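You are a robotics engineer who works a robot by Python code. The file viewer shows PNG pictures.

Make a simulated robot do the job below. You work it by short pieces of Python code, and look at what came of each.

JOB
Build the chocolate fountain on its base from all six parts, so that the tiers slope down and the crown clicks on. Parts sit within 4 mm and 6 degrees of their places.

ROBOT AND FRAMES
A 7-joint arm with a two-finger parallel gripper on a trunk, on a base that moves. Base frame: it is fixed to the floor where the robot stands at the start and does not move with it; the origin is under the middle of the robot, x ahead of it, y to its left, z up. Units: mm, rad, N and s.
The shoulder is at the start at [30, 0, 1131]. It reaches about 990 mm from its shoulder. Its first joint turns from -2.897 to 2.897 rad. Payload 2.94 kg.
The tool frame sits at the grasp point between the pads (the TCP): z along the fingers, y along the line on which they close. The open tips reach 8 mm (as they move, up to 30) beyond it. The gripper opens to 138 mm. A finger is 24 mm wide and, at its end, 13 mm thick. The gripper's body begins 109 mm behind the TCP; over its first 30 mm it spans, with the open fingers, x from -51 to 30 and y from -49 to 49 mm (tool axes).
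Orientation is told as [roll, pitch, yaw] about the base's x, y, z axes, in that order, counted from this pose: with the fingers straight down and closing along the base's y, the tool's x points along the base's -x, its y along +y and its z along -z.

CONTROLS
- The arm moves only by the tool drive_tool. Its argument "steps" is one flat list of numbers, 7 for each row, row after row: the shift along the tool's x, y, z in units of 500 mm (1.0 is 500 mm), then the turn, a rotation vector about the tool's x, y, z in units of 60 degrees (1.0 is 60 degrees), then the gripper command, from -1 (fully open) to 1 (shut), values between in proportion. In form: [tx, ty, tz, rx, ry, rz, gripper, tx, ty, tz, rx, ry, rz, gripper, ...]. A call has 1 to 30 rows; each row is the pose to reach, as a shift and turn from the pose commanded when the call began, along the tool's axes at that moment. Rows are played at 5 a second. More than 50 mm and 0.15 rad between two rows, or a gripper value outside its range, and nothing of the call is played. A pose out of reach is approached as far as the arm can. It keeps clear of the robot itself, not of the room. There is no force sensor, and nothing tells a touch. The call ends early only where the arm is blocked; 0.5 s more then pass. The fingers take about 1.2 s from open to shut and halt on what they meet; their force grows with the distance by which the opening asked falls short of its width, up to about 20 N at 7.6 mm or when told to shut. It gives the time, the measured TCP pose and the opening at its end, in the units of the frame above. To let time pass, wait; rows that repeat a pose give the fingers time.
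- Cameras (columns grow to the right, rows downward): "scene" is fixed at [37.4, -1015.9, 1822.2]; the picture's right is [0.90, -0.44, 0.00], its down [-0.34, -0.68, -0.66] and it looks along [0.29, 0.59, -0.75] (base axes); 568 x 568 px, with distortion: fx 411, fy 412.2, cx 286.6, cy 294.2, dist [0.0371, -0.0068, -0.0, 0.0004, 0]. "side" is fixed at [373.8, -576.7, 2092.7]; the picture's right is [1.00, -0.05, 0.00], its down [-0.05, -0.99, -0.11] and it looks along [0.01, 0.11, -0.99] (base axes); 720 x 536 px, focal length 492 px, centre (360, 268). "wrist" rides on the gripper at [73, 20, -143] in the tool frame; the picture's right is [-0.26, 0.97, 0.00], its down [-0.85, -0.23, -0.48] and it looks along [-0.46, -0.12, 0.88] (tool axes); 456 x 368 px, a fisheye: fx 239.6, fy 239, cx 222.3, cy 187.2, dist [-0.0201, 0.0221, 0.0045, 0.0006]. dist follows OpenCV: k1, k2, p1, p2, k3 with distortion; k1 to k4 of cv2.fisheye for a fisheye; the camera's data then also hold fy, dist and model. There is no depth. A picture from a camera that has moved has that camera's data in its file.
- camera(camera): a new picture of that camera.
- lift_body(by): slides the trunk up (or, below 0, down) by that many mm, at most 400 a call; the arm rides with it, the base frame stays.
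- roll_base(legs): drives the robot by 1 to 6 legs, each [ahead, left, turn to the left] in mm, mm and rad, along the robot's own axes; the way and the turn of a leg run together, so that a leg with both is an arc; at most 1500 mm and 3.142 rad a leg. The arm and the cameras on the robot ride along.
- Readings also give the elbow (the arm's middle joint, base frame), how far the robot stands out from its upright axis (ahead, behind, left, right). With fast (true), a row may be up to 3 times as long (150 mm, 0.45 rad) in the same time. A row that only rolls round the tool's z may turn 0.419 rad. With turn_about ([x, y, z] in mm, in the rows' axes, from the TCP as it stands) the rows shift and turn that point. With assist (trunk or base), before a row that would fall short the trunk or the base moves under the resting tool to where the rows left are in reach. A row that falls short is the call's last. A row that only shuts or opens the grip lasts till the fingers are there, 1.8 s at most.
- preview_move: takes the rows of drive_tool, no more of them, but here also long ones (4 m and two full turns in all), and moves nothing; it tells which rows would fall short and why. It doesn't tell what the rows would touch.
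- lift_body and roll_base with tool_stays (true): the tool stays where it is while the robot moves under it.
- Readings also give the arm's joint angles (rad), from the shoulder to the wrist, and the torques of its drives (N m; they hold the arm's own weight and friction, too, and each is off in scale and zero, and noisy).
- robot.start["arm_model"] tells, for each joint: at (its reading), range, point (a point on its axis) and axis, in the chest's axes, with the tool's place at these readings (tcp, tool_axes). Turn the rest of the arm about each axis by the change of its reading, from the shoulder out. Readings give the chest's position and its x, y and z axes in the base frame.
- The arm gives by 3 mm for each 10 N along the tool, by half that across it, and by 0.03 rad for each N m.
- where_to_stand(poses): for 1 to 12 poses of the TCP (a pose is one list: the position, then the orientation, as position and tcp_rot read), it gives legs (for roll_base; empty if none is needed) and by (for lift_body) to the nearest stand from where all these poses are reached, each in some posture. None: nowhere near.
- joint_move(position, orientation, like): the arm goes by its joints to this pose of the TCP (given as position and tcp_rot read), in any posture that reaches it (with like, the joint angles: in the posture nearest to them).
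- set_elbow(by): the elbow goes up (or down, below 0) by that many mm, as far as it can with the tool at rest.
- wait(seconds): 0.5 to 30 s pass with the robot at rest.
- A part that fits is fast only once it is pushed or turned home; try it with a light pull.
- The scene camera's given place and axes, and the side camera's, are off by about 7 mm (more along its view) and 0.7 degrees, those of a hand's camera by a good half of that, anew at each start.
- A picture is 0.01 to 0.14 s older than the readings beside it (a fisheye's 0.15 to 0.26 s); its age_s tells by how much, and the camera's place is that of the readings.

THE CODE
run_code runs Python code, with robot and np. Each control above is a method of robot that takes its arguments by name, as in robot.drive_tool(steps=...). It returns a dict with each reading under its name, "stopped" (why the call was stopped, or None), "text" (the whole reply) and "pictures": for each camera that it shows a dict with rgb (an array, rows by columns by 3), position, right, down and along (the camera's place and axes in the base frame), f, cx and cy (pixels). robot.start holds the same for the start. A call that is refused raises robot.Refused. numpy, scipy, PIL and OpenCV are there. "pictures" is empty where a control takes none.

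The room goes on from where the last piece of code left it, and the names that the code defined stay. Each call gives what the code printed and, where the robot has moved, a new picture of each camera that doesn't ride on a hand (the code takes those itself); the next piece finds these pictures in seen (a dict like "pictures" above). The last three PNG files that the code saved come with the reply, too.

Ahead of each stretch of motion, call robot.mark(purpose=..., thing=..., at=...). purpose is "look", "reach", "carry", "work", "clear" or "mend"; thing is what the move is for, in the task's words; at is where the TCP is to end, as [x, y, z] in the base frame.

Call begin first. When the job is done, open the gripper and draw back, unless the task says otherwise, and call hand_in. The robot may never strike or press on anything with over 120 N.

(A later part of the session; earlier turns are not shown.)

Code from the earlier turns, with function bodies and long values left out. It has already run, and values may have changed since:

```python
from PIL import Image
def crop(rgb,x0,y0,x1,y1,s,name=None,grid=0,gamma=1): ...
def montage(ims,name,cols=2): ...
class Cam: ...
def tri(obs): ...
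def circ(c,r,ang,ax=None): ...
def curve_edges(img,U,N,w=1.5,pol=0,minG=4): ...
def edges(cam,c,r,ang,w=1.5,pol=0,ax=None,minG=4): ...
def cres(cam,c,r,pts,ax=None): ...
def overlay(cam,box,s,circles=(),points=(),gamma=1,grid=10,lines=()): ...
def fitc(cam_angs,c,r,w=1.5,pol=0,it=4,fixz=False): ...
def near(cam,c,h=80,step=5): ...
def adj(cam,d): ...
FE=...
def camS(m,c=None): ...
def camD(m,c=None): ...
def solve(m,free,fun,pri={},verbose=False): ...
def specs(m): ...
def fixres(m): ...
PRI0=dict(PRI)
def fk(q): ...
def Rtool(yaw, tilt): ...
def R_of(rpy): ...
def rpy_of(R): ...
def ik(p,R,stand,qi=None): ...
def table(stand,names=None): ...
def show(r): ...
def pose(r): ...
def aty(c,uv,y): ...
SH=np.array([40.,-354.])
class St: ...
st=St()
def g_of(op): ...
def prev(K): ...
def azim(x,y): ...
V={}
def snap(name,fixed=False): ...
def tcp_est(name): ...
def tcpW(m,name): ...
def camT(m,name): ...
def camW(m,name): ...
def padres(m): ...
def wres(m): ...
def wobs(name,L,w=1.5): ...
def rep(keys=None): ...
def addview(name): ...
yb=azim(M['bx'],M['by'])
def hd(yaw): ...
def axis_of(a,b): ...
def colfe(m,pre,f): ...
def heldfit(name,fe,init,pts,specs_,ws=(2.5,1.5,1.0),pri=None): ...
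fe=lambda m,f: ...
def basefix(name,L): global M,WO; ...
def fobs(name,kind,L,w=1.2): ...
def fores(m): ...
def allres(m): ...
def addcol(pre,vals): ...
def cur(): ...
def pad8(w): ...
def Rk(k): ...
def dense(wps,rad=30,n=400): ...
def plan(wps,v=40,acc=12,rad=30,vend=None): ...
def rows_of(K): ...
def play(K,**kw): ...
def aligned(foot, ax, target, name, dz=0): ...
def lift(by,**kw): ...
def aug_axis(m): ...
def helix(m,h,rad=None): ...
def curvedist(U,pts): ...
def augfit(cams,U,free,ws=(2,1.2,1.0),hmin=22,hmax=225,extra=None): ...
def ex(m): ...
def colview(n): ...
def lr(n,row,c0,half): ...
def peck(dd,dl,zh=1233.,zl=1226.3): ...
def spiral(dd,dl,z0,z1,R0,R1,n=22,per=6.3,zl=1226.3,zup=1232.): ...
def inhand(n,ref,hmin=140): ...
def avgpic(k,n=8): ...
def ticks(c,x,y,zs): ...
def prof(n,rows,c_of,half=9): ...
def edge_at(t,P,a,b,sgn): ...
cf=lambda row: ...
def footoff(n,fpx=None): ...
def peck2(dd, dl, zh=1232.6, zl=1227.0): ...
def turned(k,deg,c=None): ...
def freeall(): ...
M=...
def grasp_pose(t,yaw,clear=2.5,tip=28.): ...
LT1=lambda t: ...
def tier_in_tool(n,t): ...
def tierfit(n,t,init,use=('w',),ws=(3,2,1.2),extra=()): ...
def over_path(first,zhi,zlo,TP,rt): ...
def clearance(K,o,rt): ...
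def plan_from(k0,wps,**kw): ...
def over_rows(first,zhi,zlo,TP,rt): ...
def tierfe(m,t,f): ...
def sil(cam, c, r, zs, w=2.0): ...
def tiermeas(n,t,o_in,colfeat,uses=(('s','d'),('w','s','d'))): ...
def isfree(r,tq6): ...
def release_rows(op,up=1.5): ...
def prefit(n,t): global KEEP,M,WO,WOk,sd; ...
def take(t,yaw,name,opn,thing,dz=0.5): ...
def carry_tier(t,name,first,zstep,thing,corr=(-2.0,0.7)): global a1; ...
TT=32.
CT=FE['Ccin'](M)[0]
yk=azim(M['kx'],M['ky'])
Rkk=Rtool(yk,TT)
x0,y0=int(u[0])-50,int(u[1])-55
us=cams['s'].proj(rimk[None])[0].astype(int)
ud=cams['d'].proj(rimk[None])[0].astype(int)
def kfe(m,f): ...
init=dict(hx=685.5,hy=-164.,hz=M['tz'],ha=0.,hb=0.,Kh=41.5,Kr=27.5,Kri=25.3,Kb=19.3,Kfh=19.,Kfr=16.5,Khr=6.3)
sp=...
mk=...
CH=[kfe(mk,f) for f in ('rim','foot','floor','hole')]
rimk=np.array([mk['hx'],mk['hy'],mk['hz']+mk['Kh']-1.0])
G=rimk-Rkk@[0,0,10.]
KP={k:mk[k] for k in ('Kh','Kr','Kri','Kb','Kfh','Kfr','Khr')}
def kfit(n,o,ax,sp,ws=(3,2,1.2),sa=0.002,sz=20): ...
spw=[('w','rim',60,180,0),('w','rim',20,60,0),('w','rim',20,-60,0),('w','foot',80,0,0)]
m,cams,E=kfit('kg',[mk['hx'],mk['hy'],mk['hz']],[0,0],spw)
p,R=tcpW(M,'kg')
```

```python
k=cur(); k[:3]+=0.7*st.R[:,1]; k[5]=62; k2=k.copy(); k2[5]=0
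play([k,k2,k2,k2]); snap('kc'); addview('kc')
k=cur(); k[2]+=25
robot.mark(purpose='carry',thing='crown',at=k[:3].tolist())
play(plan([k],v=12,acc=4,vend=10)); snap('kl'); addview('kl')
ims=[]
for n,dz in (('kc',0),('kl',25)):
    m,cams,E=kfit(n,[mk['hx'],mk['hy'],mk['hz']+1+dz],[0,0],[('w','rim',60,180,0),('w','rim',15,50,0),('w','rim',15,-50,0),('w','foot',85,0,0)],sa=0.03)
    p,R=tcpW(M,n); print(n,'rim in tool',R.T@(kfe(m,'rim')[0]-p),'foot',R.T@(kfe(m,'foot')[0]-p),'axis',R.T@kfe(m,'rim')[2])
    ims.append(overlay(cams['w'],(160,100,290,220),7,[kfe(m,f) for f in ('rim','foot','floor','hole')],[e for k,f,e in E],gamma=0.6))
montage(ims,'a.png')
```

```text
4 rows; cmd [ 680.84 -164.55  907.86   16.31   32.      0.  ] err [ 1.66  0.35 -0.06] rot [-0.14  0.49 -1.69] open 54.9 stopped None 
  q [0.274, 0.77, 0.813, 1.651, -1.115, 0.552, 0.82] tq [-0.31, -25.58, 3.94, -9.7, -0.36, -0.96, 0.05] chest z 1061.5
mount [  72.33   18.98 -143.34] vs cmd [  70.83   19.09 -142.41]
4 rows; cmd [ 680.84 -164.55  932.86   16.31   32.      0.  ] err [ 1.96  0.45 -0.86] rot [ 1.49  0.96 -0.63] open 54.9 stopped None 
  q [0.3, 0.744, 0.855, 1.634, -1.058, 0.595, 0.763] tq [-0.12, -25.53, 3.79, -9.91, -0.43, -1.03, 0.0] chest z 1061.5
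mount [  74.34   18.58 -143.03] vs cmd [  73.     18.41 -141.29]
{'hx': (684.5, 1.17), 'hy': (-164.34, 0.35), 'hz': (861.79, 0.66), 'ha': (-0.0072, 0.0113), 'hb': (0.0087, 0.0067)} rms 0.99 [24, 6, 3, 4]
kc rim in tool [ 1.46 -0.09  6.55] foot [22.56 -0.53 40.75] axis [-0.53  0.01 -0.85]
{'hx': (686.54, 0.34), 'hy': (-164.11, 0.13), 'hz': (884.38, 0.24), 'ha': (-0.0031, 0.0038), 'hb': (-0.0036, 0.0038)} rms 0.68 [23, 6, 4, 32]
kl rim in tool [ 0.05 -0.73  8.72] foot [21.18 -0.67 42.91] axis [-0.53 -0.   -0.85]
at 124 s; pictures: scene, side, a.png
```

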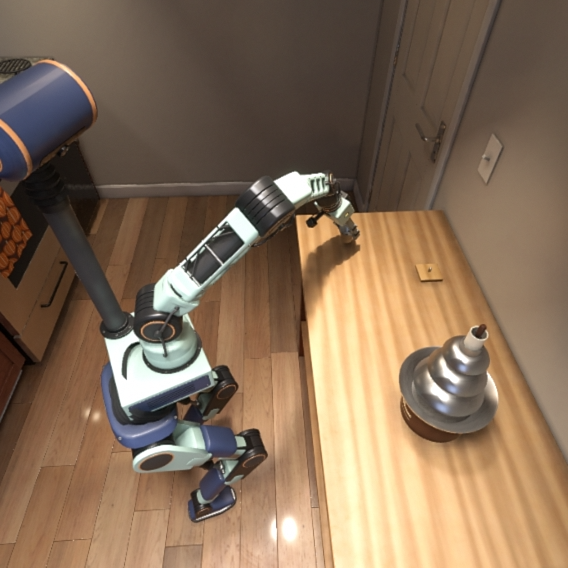

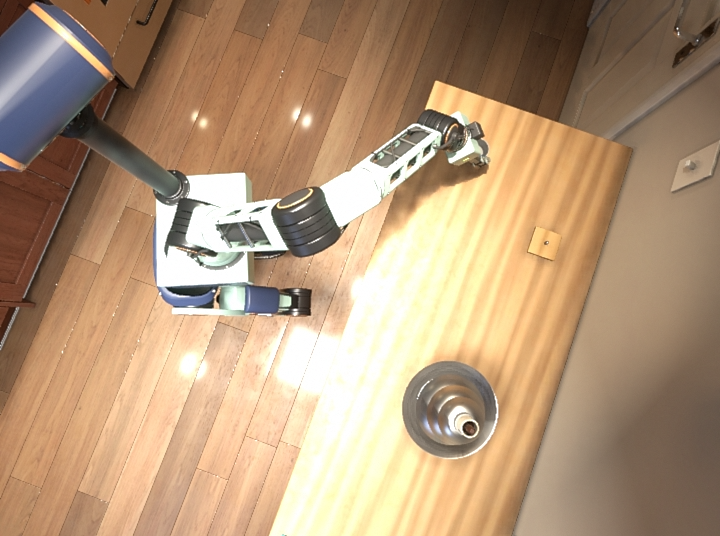

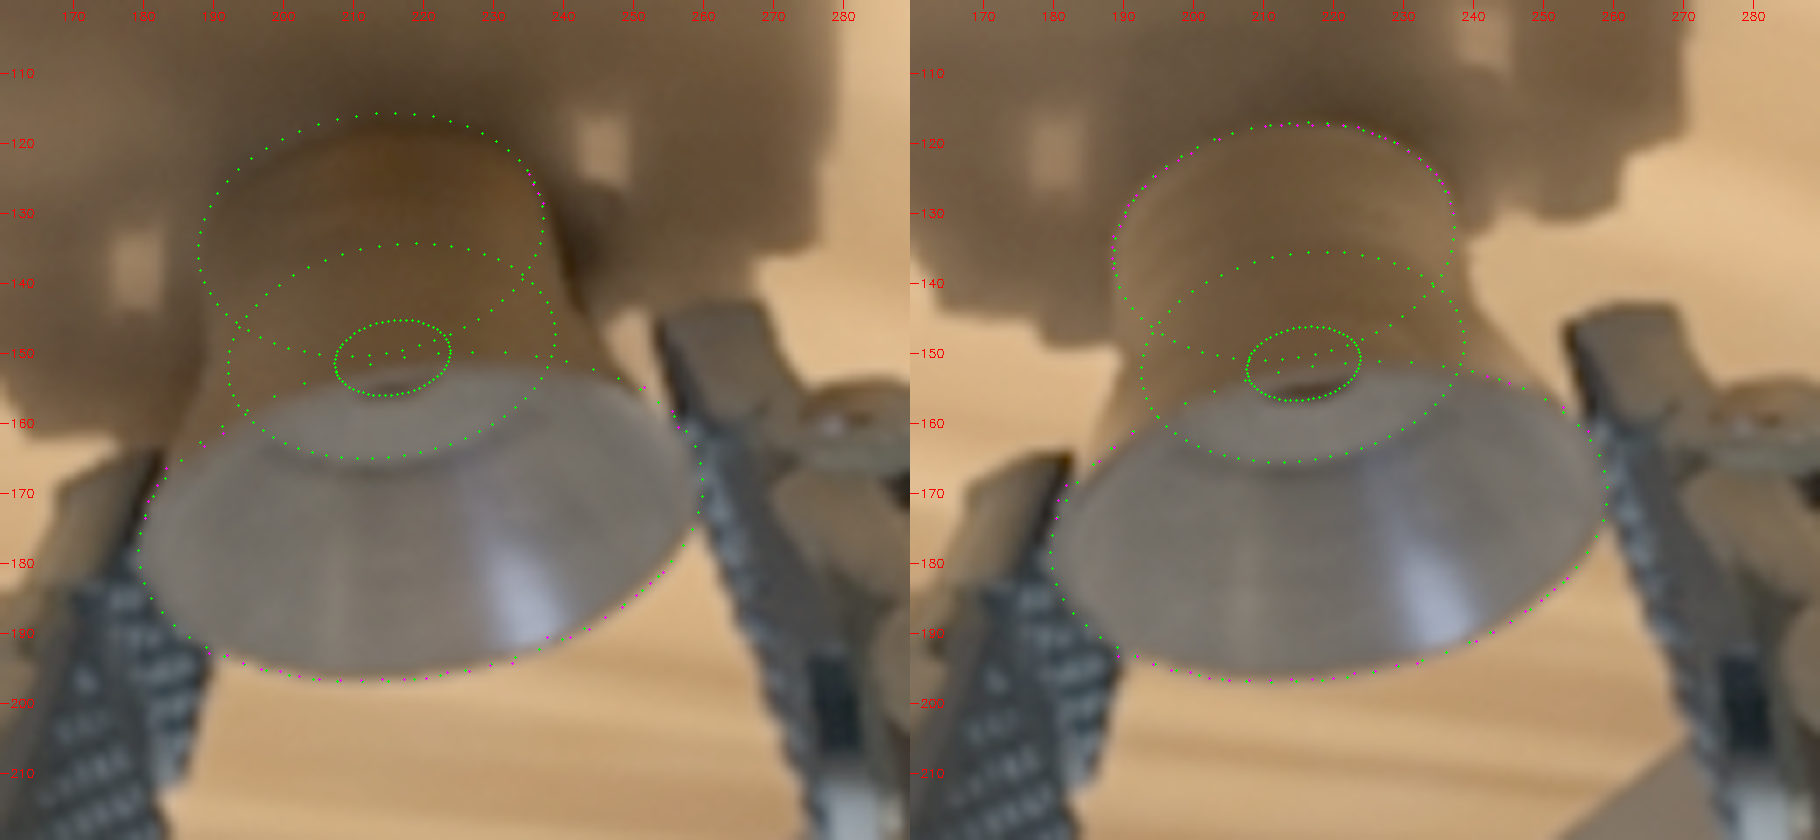

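```python
ok=np.array([21.2,-0.5,42.9]); Rb=Rtool(yb,TT); a1=Rb.T@[0,0,1]
off=Rb@(ok+a1*10); zf=(Rb@ok)[2]; print(off@hd(yb),off@hd(yb+90),zf)
TP=np.array([CT[0]-off[0],CT[1]-off[1],0])-1.8*hd(yb)+0.0*hd(yb+90); zhi=1231-zf; zlo=1202-zf
first=np.r_[SH[0]+640*hd(10)[0],SH[1]+640*hd(10)[1],1060,10,TT,0]
dirn=(first[:2]-TP[:2]); dirn/=np.linalg.norm(dirn)
wps=[first,np.r_[TP[:2]+dirn*110,zhi+2,yb+9,TT,0],np.r_[TP[:2],zhi,yb,TT,0]]
Ka=plan(wps,v=44,acc=14,rad=[90,90],vend=12); Kb=plan_from(Ka[-1],[np.r_[TP[:2],zlo,yb,TT,0]],v=16,acc=8,vend=5)
K=np.vstack([Ka,Kb]); prev(K); print(np.c_[K[:,:4],clearance(K,ok,0)])
```

```text
4.754916797088256 -0.4999999999999992 -47.61555172685462
25 every row is in reach
[[ 680.19 -169.4   940.73   15.92  617.86  893.11]
 [ 678.51 -181.86  960.96   14.92  605.24  913.34]
 [ 675.83 -201.62  992.83   13.32  585.23  945.21]
 [ 671.94 -226.66 1026.61   11.21  559.75  979.  ]
 [ 666.82 -255.32 1056.32    8.68  530.45 1008.7 ]
 [ 660.55 -287.12 1081.28    5.76  497.8  1033.66]
 [ 653.29 -321.32 1101.31    2.53  462.58 1053.69]
 [ 645.75 -356.18 1119.66   -0.78  426.63 1072.05]
 [ 638.2  -391.05 1138.02   -4.1   390.68 1090.4 ]
 [ 630.65 -425.91 1156.37   -7.42  354.74 1108.76]
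 [ 623.11 -460.78 1174.73  -10.74  318.79 1127.11]
 [ 615.56 -495.64 1193.08  -14.06  282.84 1145.47]
 [ 608.01 -530.51 1211.44  -17.37  246.9  1163.82]
 [ 600.47 -565.37 1229.8   -20.69  210.96 1182.18]
 [ 592.9  -600.33 1247.95  -24.01  174.93 1200.33]
 [ 585.05 -636.6  1262.84  -27.38  137.55 1215.23]
 [ 576.88 -674.34 1273.    -30.76   98.67 1225.38]
 [ 568.62 -712.49 1278.24  -34.08   59.41 1230.63]
 [ 562.09 -742.65 1279.11  -36.64   28.39 1231.5 ]
 [ 557.94 -761.83 1278.76  -38.24    8.75 1231.14]
 [ 556.3  -769.41 1278.62  -38.88    1.8  1231.  ]
 [ 556.3  -769.41 1273.24  -38.88    1.8  1225.63]
 [ 556.3  -769.41 1262.14  -38.88    1.8  1214.52]
 [ 556.3  -769.41 1253.62  -38.88    1.8  1206.01]
 [ 556.3  -769.41 1249.62  -38.88    1.8  1202.  ]]
at 124 s; pictures: scene, side
```

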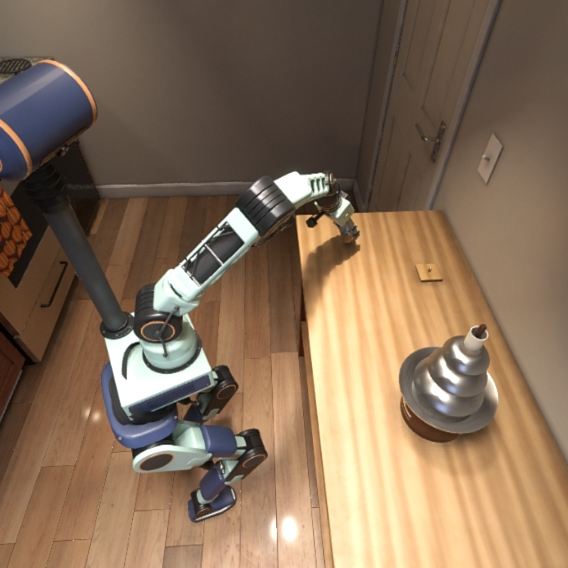

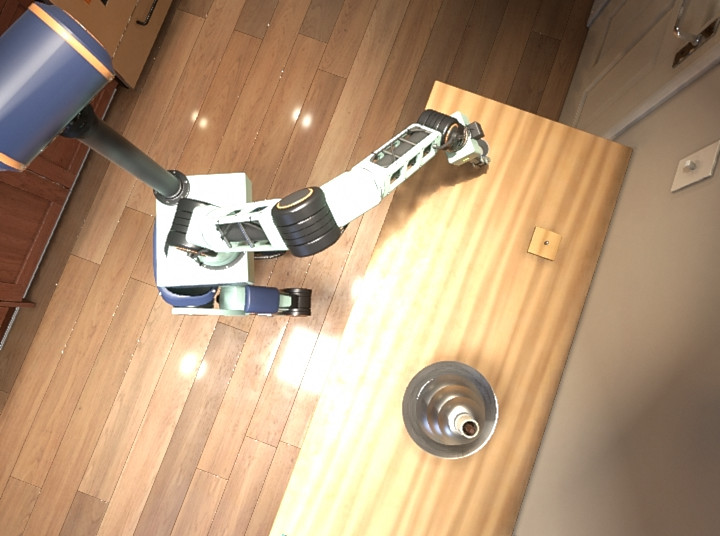

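```python
for i in range(6): PRI0[f't3off_{i}']=(0,1.2 if i<3 else 0.003)
basefix('t3off',[('brim',40,75,0),('brim',40,-75,0)])
cw=camW(M,'t3off'); print('t3off col',sil(cw,CT,16,np.linspace(1160,1180,10)),'knob',sil(cw,CT,6,np.linspace(1196,1204,8)))
cs=camS(M,V['kl']['scene']); print('scene col',sil(cs,CT,16,np.linspace(1160,1180,10)),'knob',sil(cs,CT,6,np.linspace(1198,1204,6),w=1.2))
robot.mark(purpose='carry',thing='crown',at=K[-1,:3].tolist())
r=play(K); tq6=r['joint torques'][5]
n='kov'; snap(n); addview(n)
for i in range(6): PRI0[f'{n}_{i}']=(0,1.2 if i<3 else 0.003)
basefix(n,[('brim',25,95,0),('brim',25,-95,0)])
p,R=tcpW(M,n); o=p+R@ok; ax=R@a1; d=o-CT; print('from hand',o,'tcp-cmd',p-st.p,d@hd(yb),d@hd(yb+90))
m=dict(M); m.update(hx=o[0],hy=o[1],hz=o[2],ha=ax[0],hb=ax[1]); CH=[kfe(m,f) for f in ('rim','foot','floor','hole')]
Image.fromarray(overlay(camW(M,n),(150,50,300,215),7,[FE[f](M) for f in ('Ccout',)]+CH,gamma=0.7)).save('a.png')
montage([overlay(camS(M,V[n]['scene']),(455,295,515,365),13,CH[:2]+[FE['Ccout'](M)]),overlay(camD(M,V[n]['side']),(440,395,500,465),13,CH[:1])],'c.png')
```

```text
t3off [4.964, -2.2319, -1.1784, -0.0003, -0.001, 0.0] 0.89 [17, 17]
t3off col (np.float64(0.63), np.float64(16.16)) knob (np.float64(0.01), np.float64(5.9))
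scene col (np.float64(0.92), np.float64(15.6)) knob (np.float64(0.02), np.float64(5.9))
25 rows; cmd [ 556.3  -769.41 1249.62  -38.88   32.      0.  ] err [ 1.7   0.11 -0.22] rot [-0.94 -1.16  0.52] open 54.9 stopped None 
  q [1.169, 0.572, 1.0, 0.92, -0.644, 1.314, 0.278] tq [-0.14, -23.82, 2.56, -10.68, -0.41, -1.24, 0.1] chest z 1062.1
mount [  73.35   18.93 -141.59] vs cmd [  72.62   20.01 -140.64]
kov [-0.8679, -0.2479, 1.088, -0.0011, 0.0021, -0.0002] 0.41 [11, 11]
from hand [ 559.95 -772.8  1202.56] tcp-cmd [0.32 0.02 0.56] -1.5835429131473588 0.1420336453535337
at 130 s; pictures: scene, side, a.png, c.png
```

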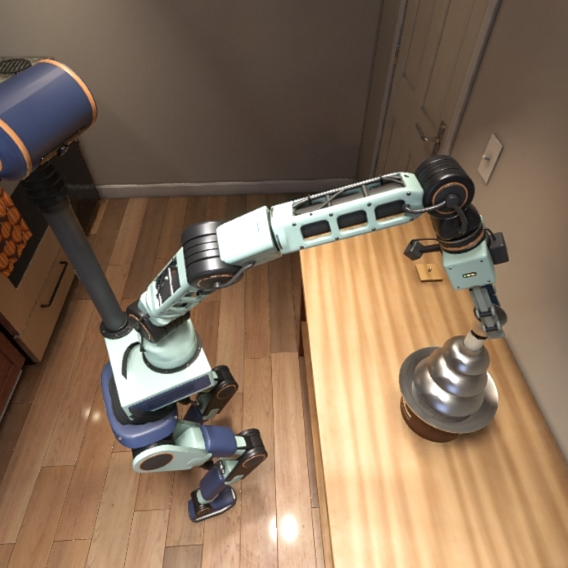

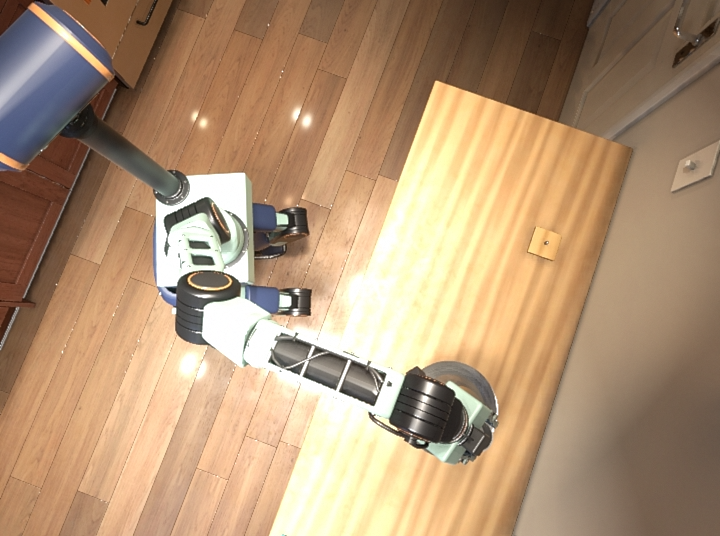

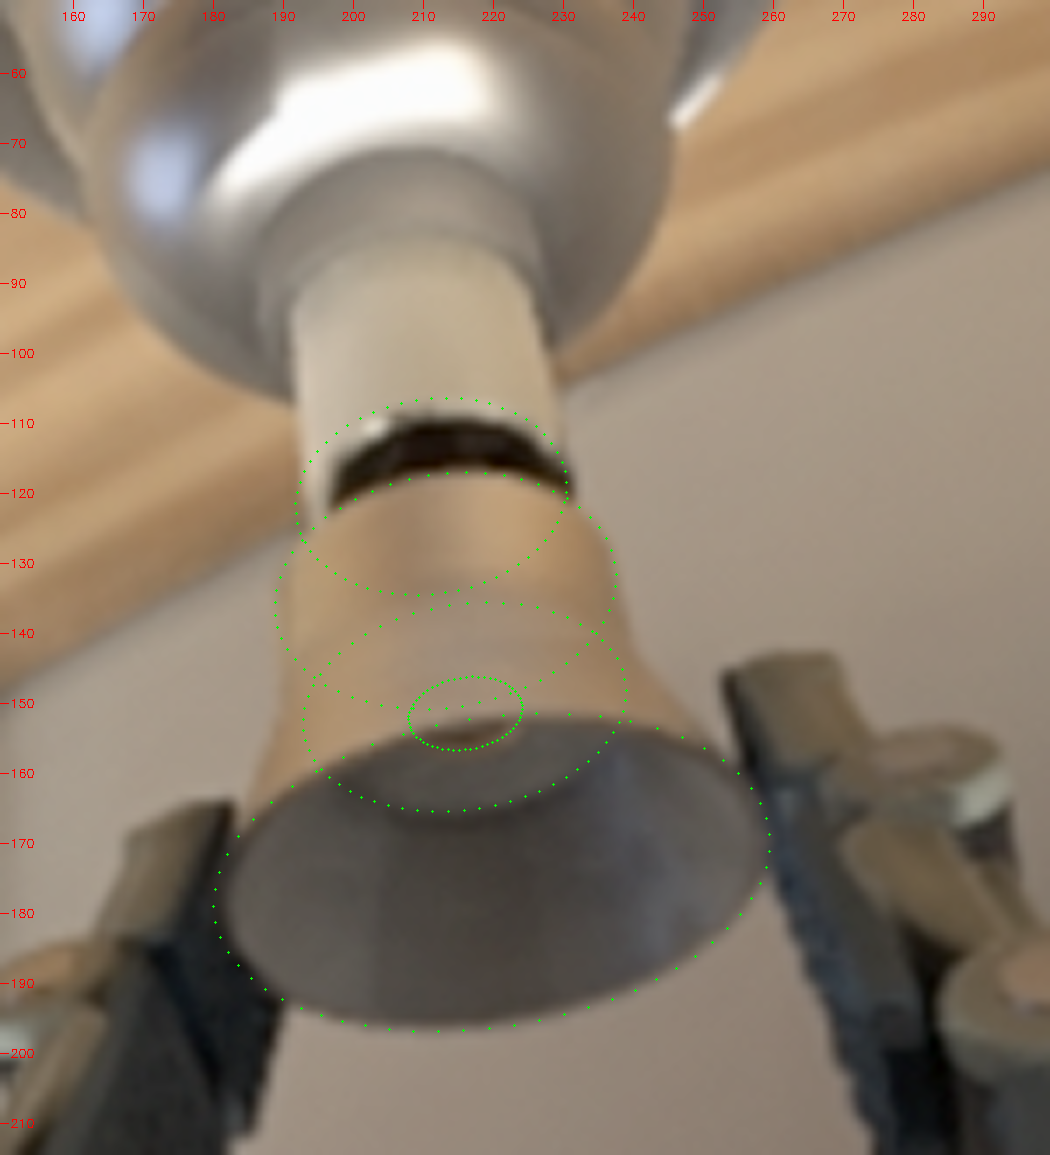

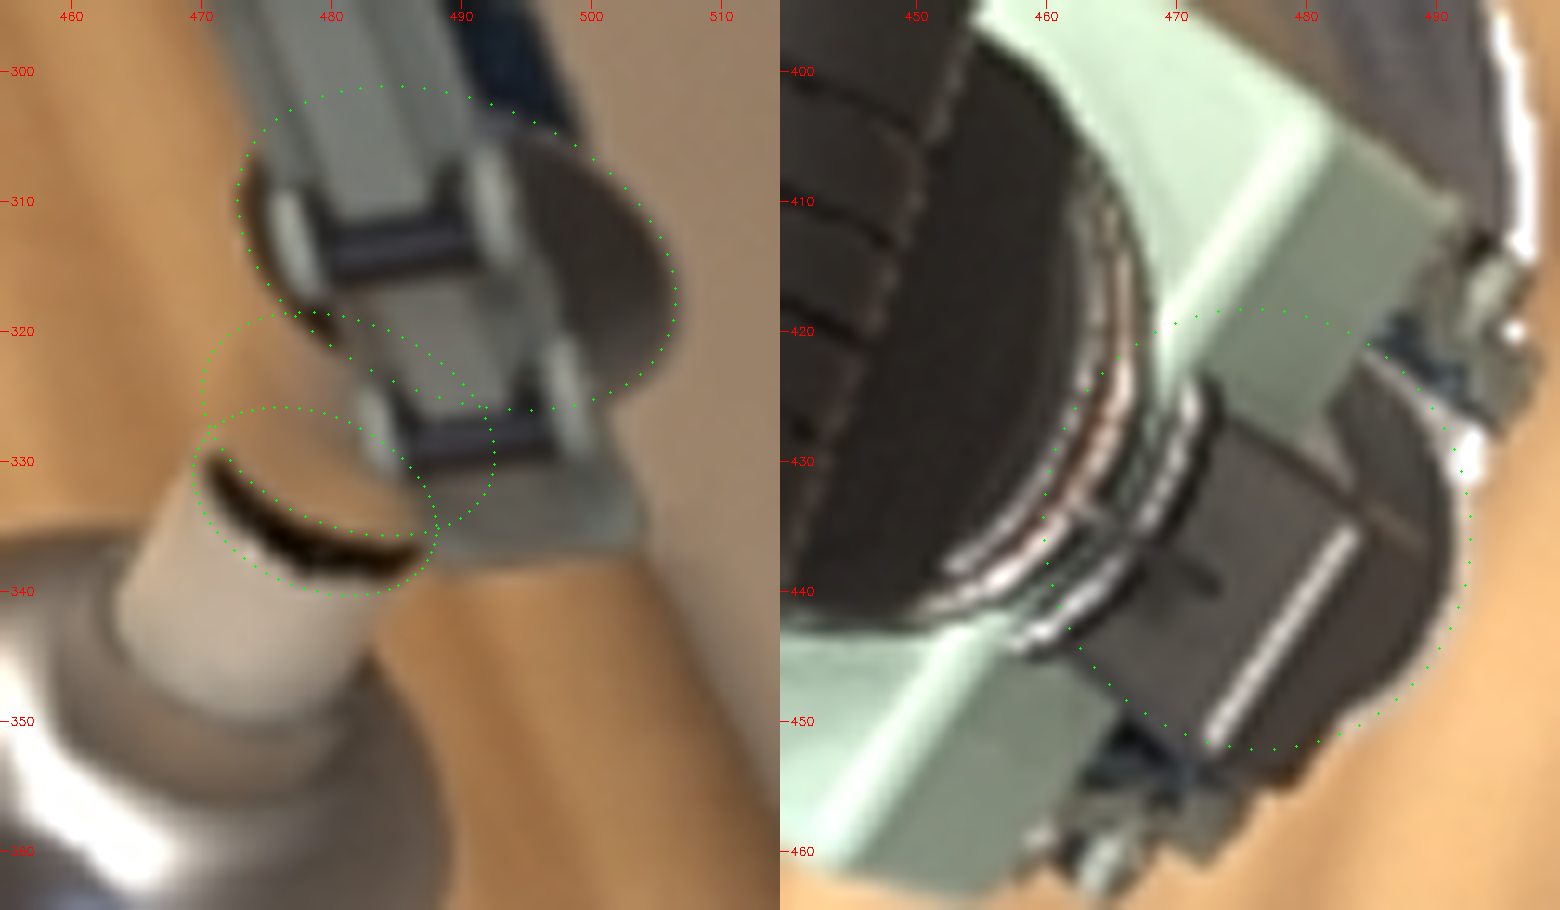

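```python
cw=camW(M,n); cs=camS(M,V[n]['scene'])
print('wrist col',sil(cw,CT,16,np.linspace(1160,1180,10)),'crown skirt',sil(cw,CT,19.3,np.linspace(1205,1214,8)))
print('scene col',sil(cs,CT,16,np.linspace(1160,1180,10)))
def anglesvis(cam,c,r,lo,hi): return np.arange(lo,hi,5.)
for use in ('s','d','sd','w','wsd'):
    sp=[]
    if 'w' in use: sp+=[('w','rim',55,180,0),('w','rim',40,0,0),('w','foot',50,0,0)]
    if 's' in use: sp+=[('s','rim',45,100,0),('s','rim',20,-70,0),('s','foot',40,-10,0)]
    if 'd' in use: sp+=[('d','rimi',35,215,0)]
    m,cams,E=kfit(n,o,ax,sp,ws=(2,1.5,1.2),sa=0.006,sz=1.0)
    d=kfe(m,'foot')[0]-CT; print(use,'foot offset depth %.2f lateral %.2f'%(d@hd(yb),d@hd(yb+90)),'scene-lateral %.2f'%(d@hd(114.8)),'z',d[2])
CH=[kfe(m,f) for f in ('rim','foot')]
montage([overlay(cams['s'],(455,295,515,365),13,CH[:2],[e for k,f,e in E if k=='s']),overlay(cams['d'],(440,395,500,465),13,[kfe(m,'rimi')],[e for k,f,e in E if k=='d'])],'c.png')
Image.fromarray(overlay(cams['w'],(150,80,300,215),7,[FE[f](M) for f in ('Ccin',)]+CH,[e for k,f,e in E if k=='w'],gamma=0.7)).save('a.png')
```

```text
wrist col (np.float64(1.14), np.float64(16.22)) crown skirt (np.float64(-0.11), np.float64(19.43))
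scene col (np.float64(1.02), np.float64(15.49))
{'hx': (559.13, 0.89), 'hy': (-773.98, 0.53), 'hz': (1202.53, 0.98), 'ha': (0.0019, 0.0058), 'hb': (0.0007, 0.0059)} rms 0.24 [18, 9, 15]
s foot offset depth -1.48 lateral -1.28 scene-lateral 0.76 z 17.979193475342754
{'hx': (560.53, 0.48), 'hy': (-773.03, 0.85), 'hz': (1202.56, 1.0), 'ha': (0.0013, 0.006), 'hb': (0.001, 0.006)} rms 0.15 [15]
d foot offset depth -0.99 lateral 0.33 scene-lateral 1.03 z 18.00512071200501
{'hx': (560.72, 0.56), 'hy': (-773.34, 0.41), 'hz': (1200.85, 0.77), 'ha': (0.0021, 0.0059), 'hb': (0.0013, 0.0059)} rms 0.32 [18, 9, 15, 15]
sd foot offset depth -0.64 lateral 0.21 scene-lateral 0.67 z 16.29362258258675
{'hx': (559.67, 0.27), 'hy': (-772.85, 0.25), 'hz': (1202.45, 0.23), 'ha': (0.0066, 0.0035), 'hb': (-0.0016, 0.0031)} rms 0.52 [23, 17, 21]
w foot offset depth -1.77 lateral -0.07 scene-lateral 1.55 z 17.902059089190743
{'hx': (559.93, 0.21), 'hy': (-773.18, 0.2), 'hz': (1202.14, 0.16), 'ha': (0.0065, 0.0034), 'hb': (-0.0011, 0.0032)} rms 0.47 [23, 17, 21, 18, 9, 16, 15]
wsd foot offset depth -1.36 lateral -0.16 scene-lateral 1.15 z 17.58667064146266
at 130 s; pictures: c.png, a.png
```

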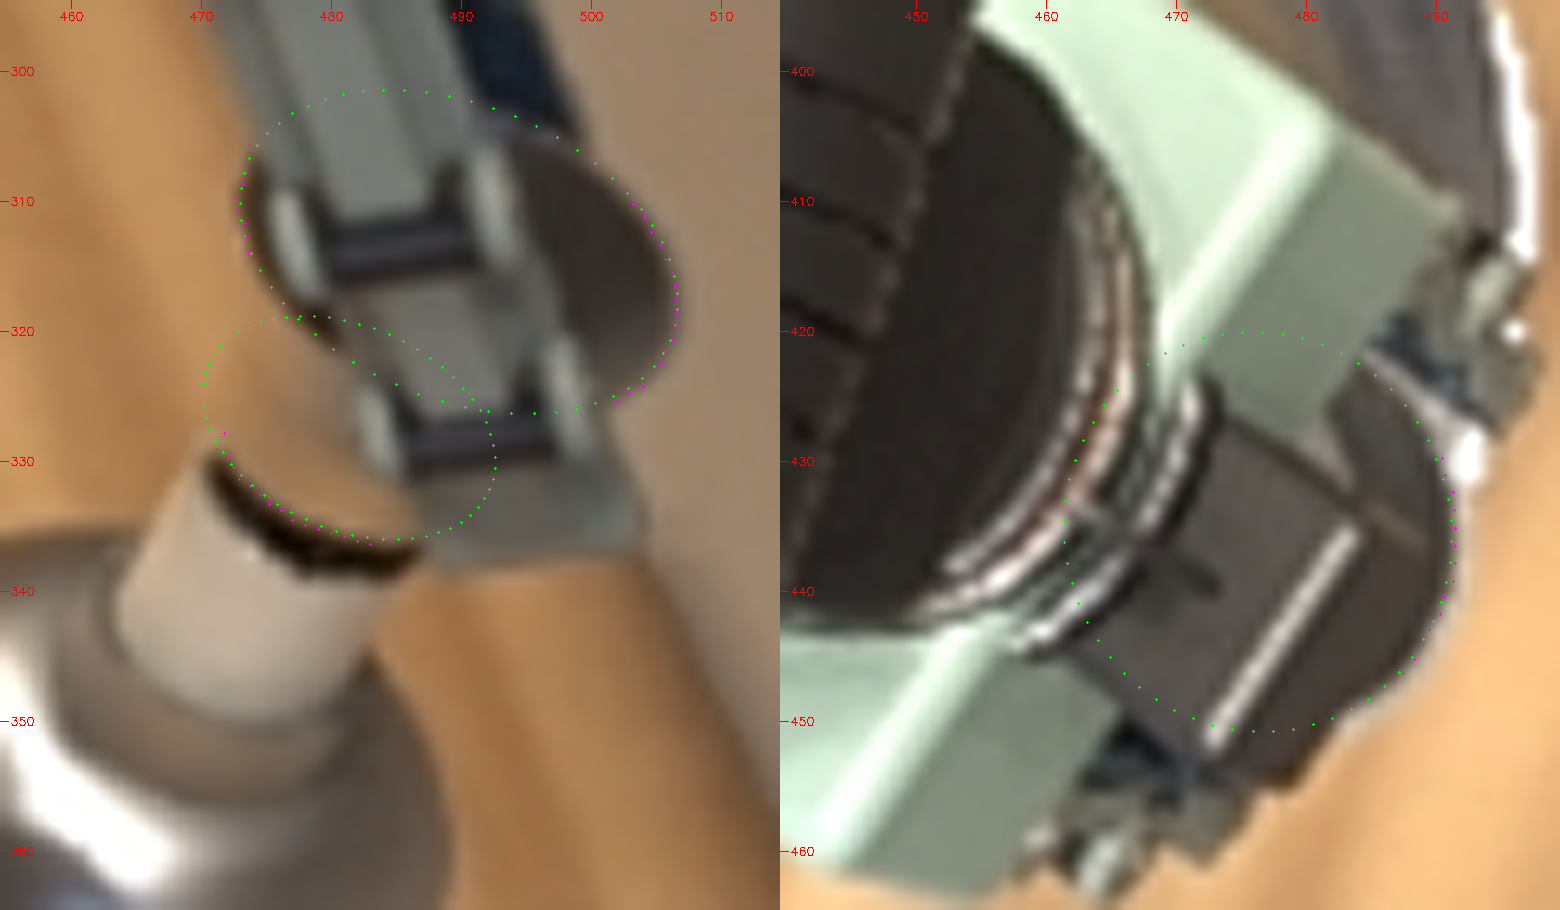

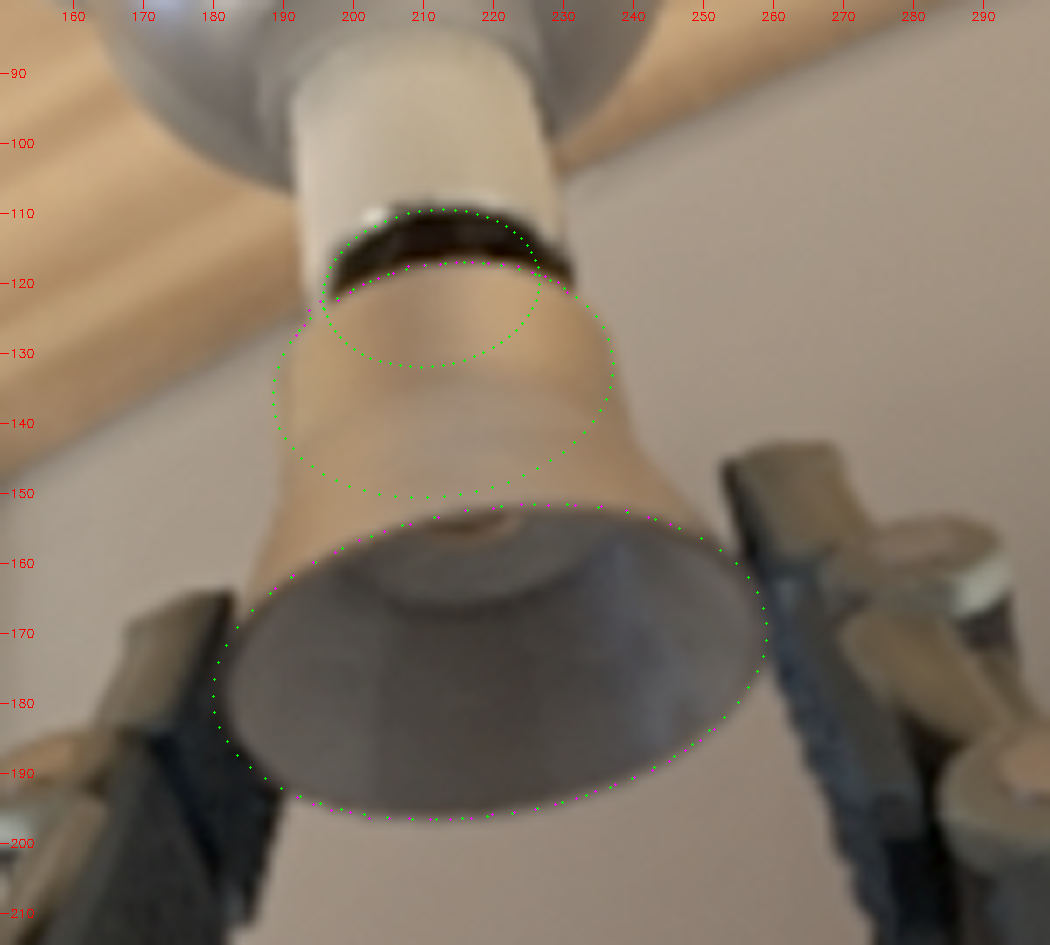

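```python
k=cur(); k[:3]+=0.95*hd(yb+90)+0.75*hd(yb); zhov=k[2]
robot.mark(purpose='carry',thing='crown',at=[k[0],k[1],zhov-32])
ks=[]
for dz in (2.5,6,9.5,13,16.5,19.5,22):
    kk=k.copy(); kk[2]-=dz; ks.append(kk)
r=play(ks); print('free',isfree(r,tq6))
n='kin'; snap(n); addview(n)
montage([crop(V[n_]['cam'].rgb,140,60,300,220,6,grid=20,gamma=0.7) for n_ in ('kov','kin')],'a.png')
```

```text
7 rows; cmd [ 557.48 -769.14 1227.62  -38.88   32.      0.  ] err [-0.78 -0.76  0.38] rot [-2.26 -0.1  -0.54] open 54.9 stopped None 
  q [1.203, 0.56, 0.995, 1.011, -0.632, 1.243, 0.298] tq [-0.28, -24.28, 2.85, -11.5, -0.22, -1.25, 0.03] chest z 1062.1
free True
mount [  71.96   18.61 -140.64] vs cmd [  72.08   17.74 -140.89]
at 132 s; pictures: scene, side, a.png
```

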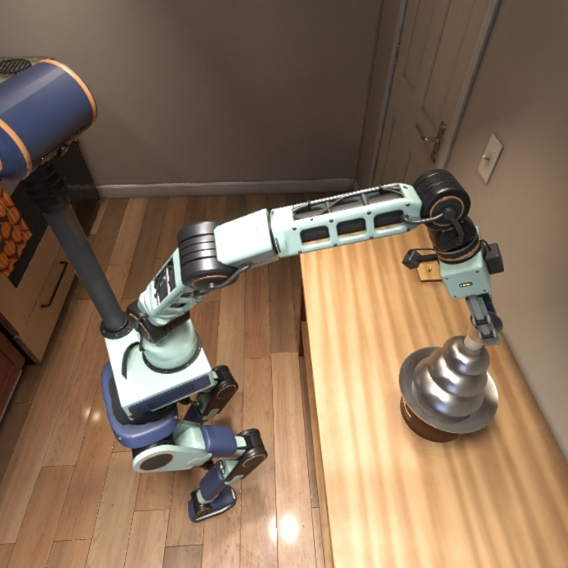

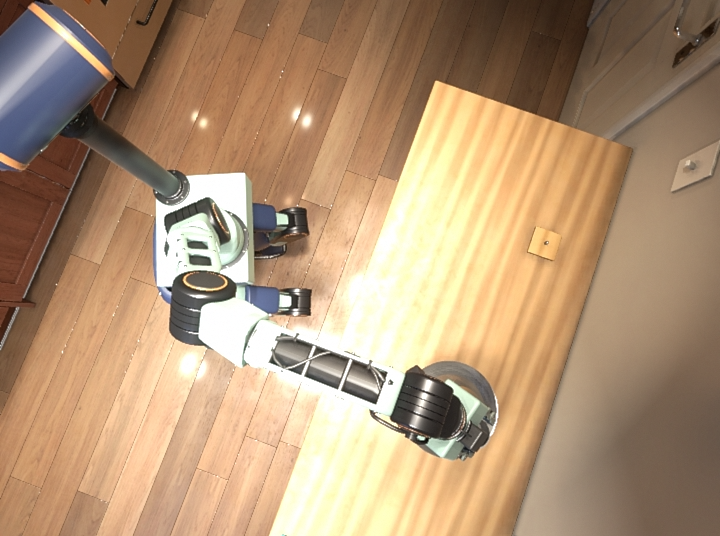

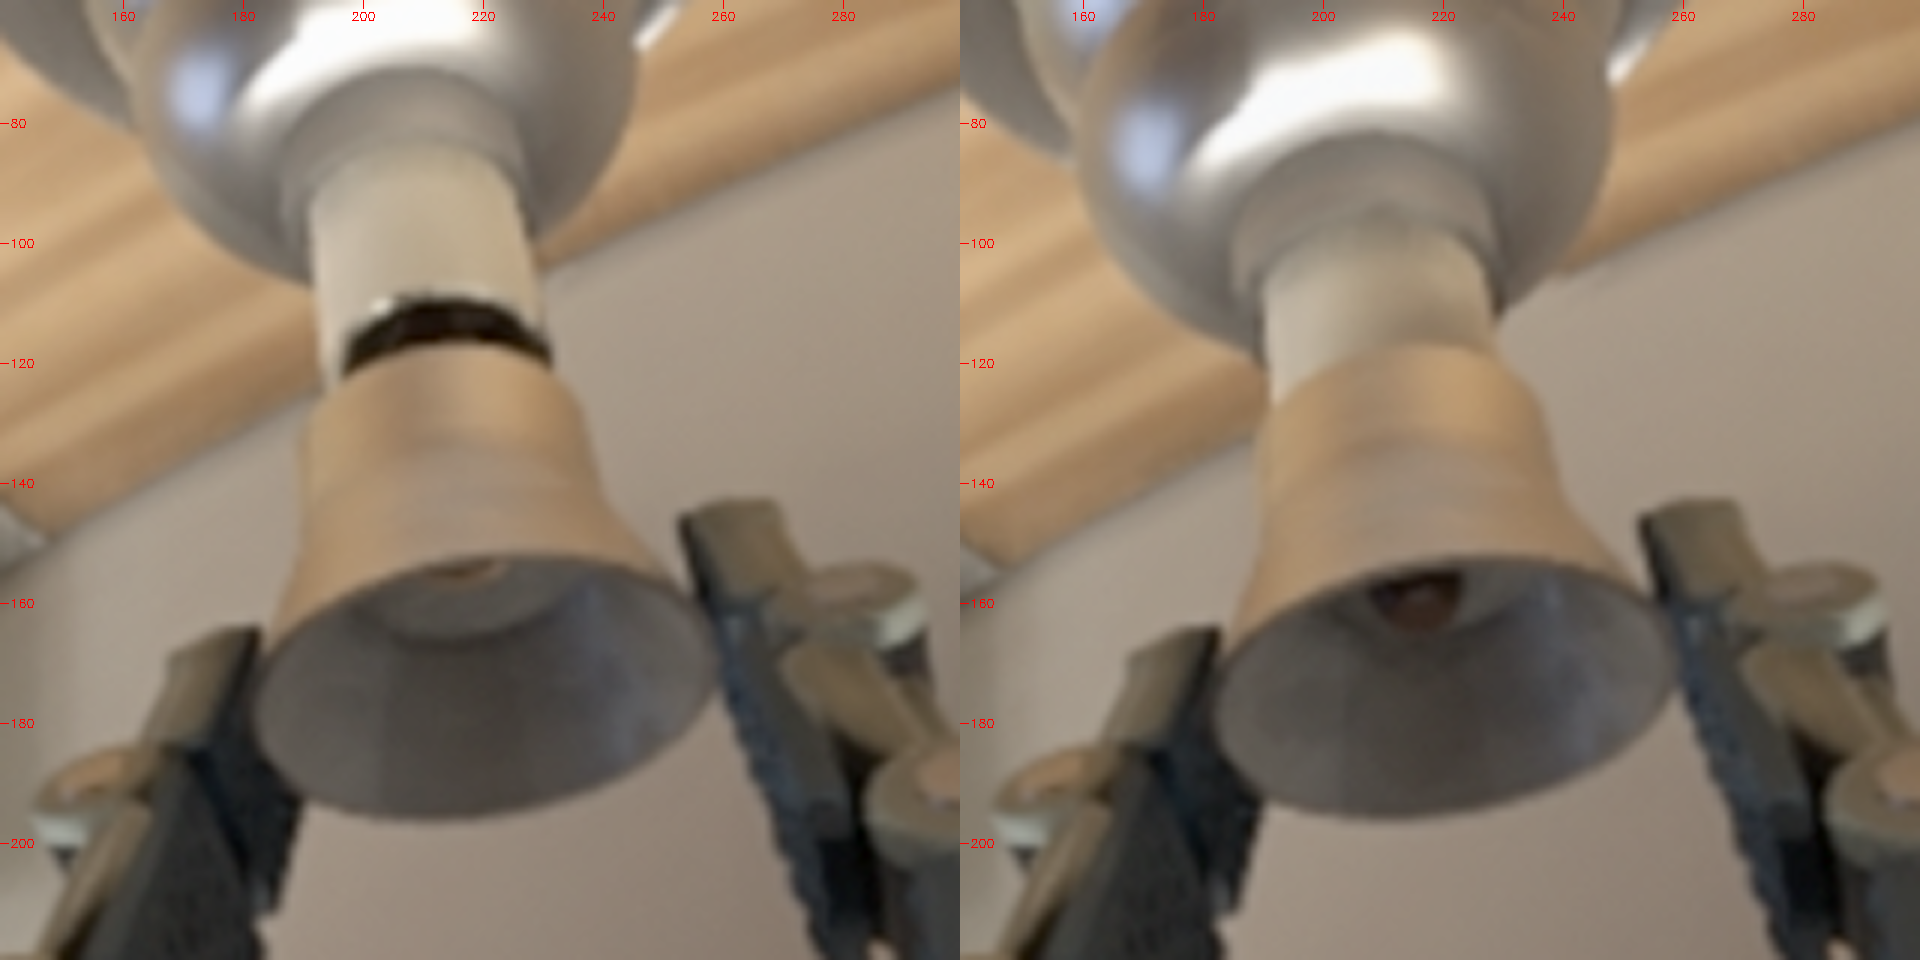

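```python
k=cur(); z0=k[2]
robot.mark(purpose='work',thing='crown',at=[k[0],k[1],z0-15])
ks=[]
for dz in (3,6,9,11.5,13.5,15):
    kk=k.copy(); kk[2]-=dz; ks.append(kk)
r=play(ks)
n='kp1'; snap(n); addview(n)
montage([crop(V[n_]['cam'].rgb,140,60,300,220,6,grid=20,gamma=0.7) for n_ in ('kin','kp1')],'a.png')
montage([crop(V[n_]['scene'].rgb,455,300,515,370,13,grid=10) for n_ in ('kin','kp1')],'c.png')
```

```text
6 rows; cmd [ 557.48 -769.14 1212.62  -38.88   32.      0.  ] err [-0.48  0.64  6.78] rot [-5.99 -6.08 -1.01] open 54.5 stopped None 
  q [1.227, 0.546, 0.995, 1.066, -0.623, 1.196, 0.309] tq [0.14, -16.18, 1.61, -5.25, 0.42, 0.97, 0.08] chest z 1062.3
mount [  72.51   19.35 -140.32] vs cmd [  70.75   19.75 -145.84]
at 133 s; pictures: scene, side, a.png, c.png
```

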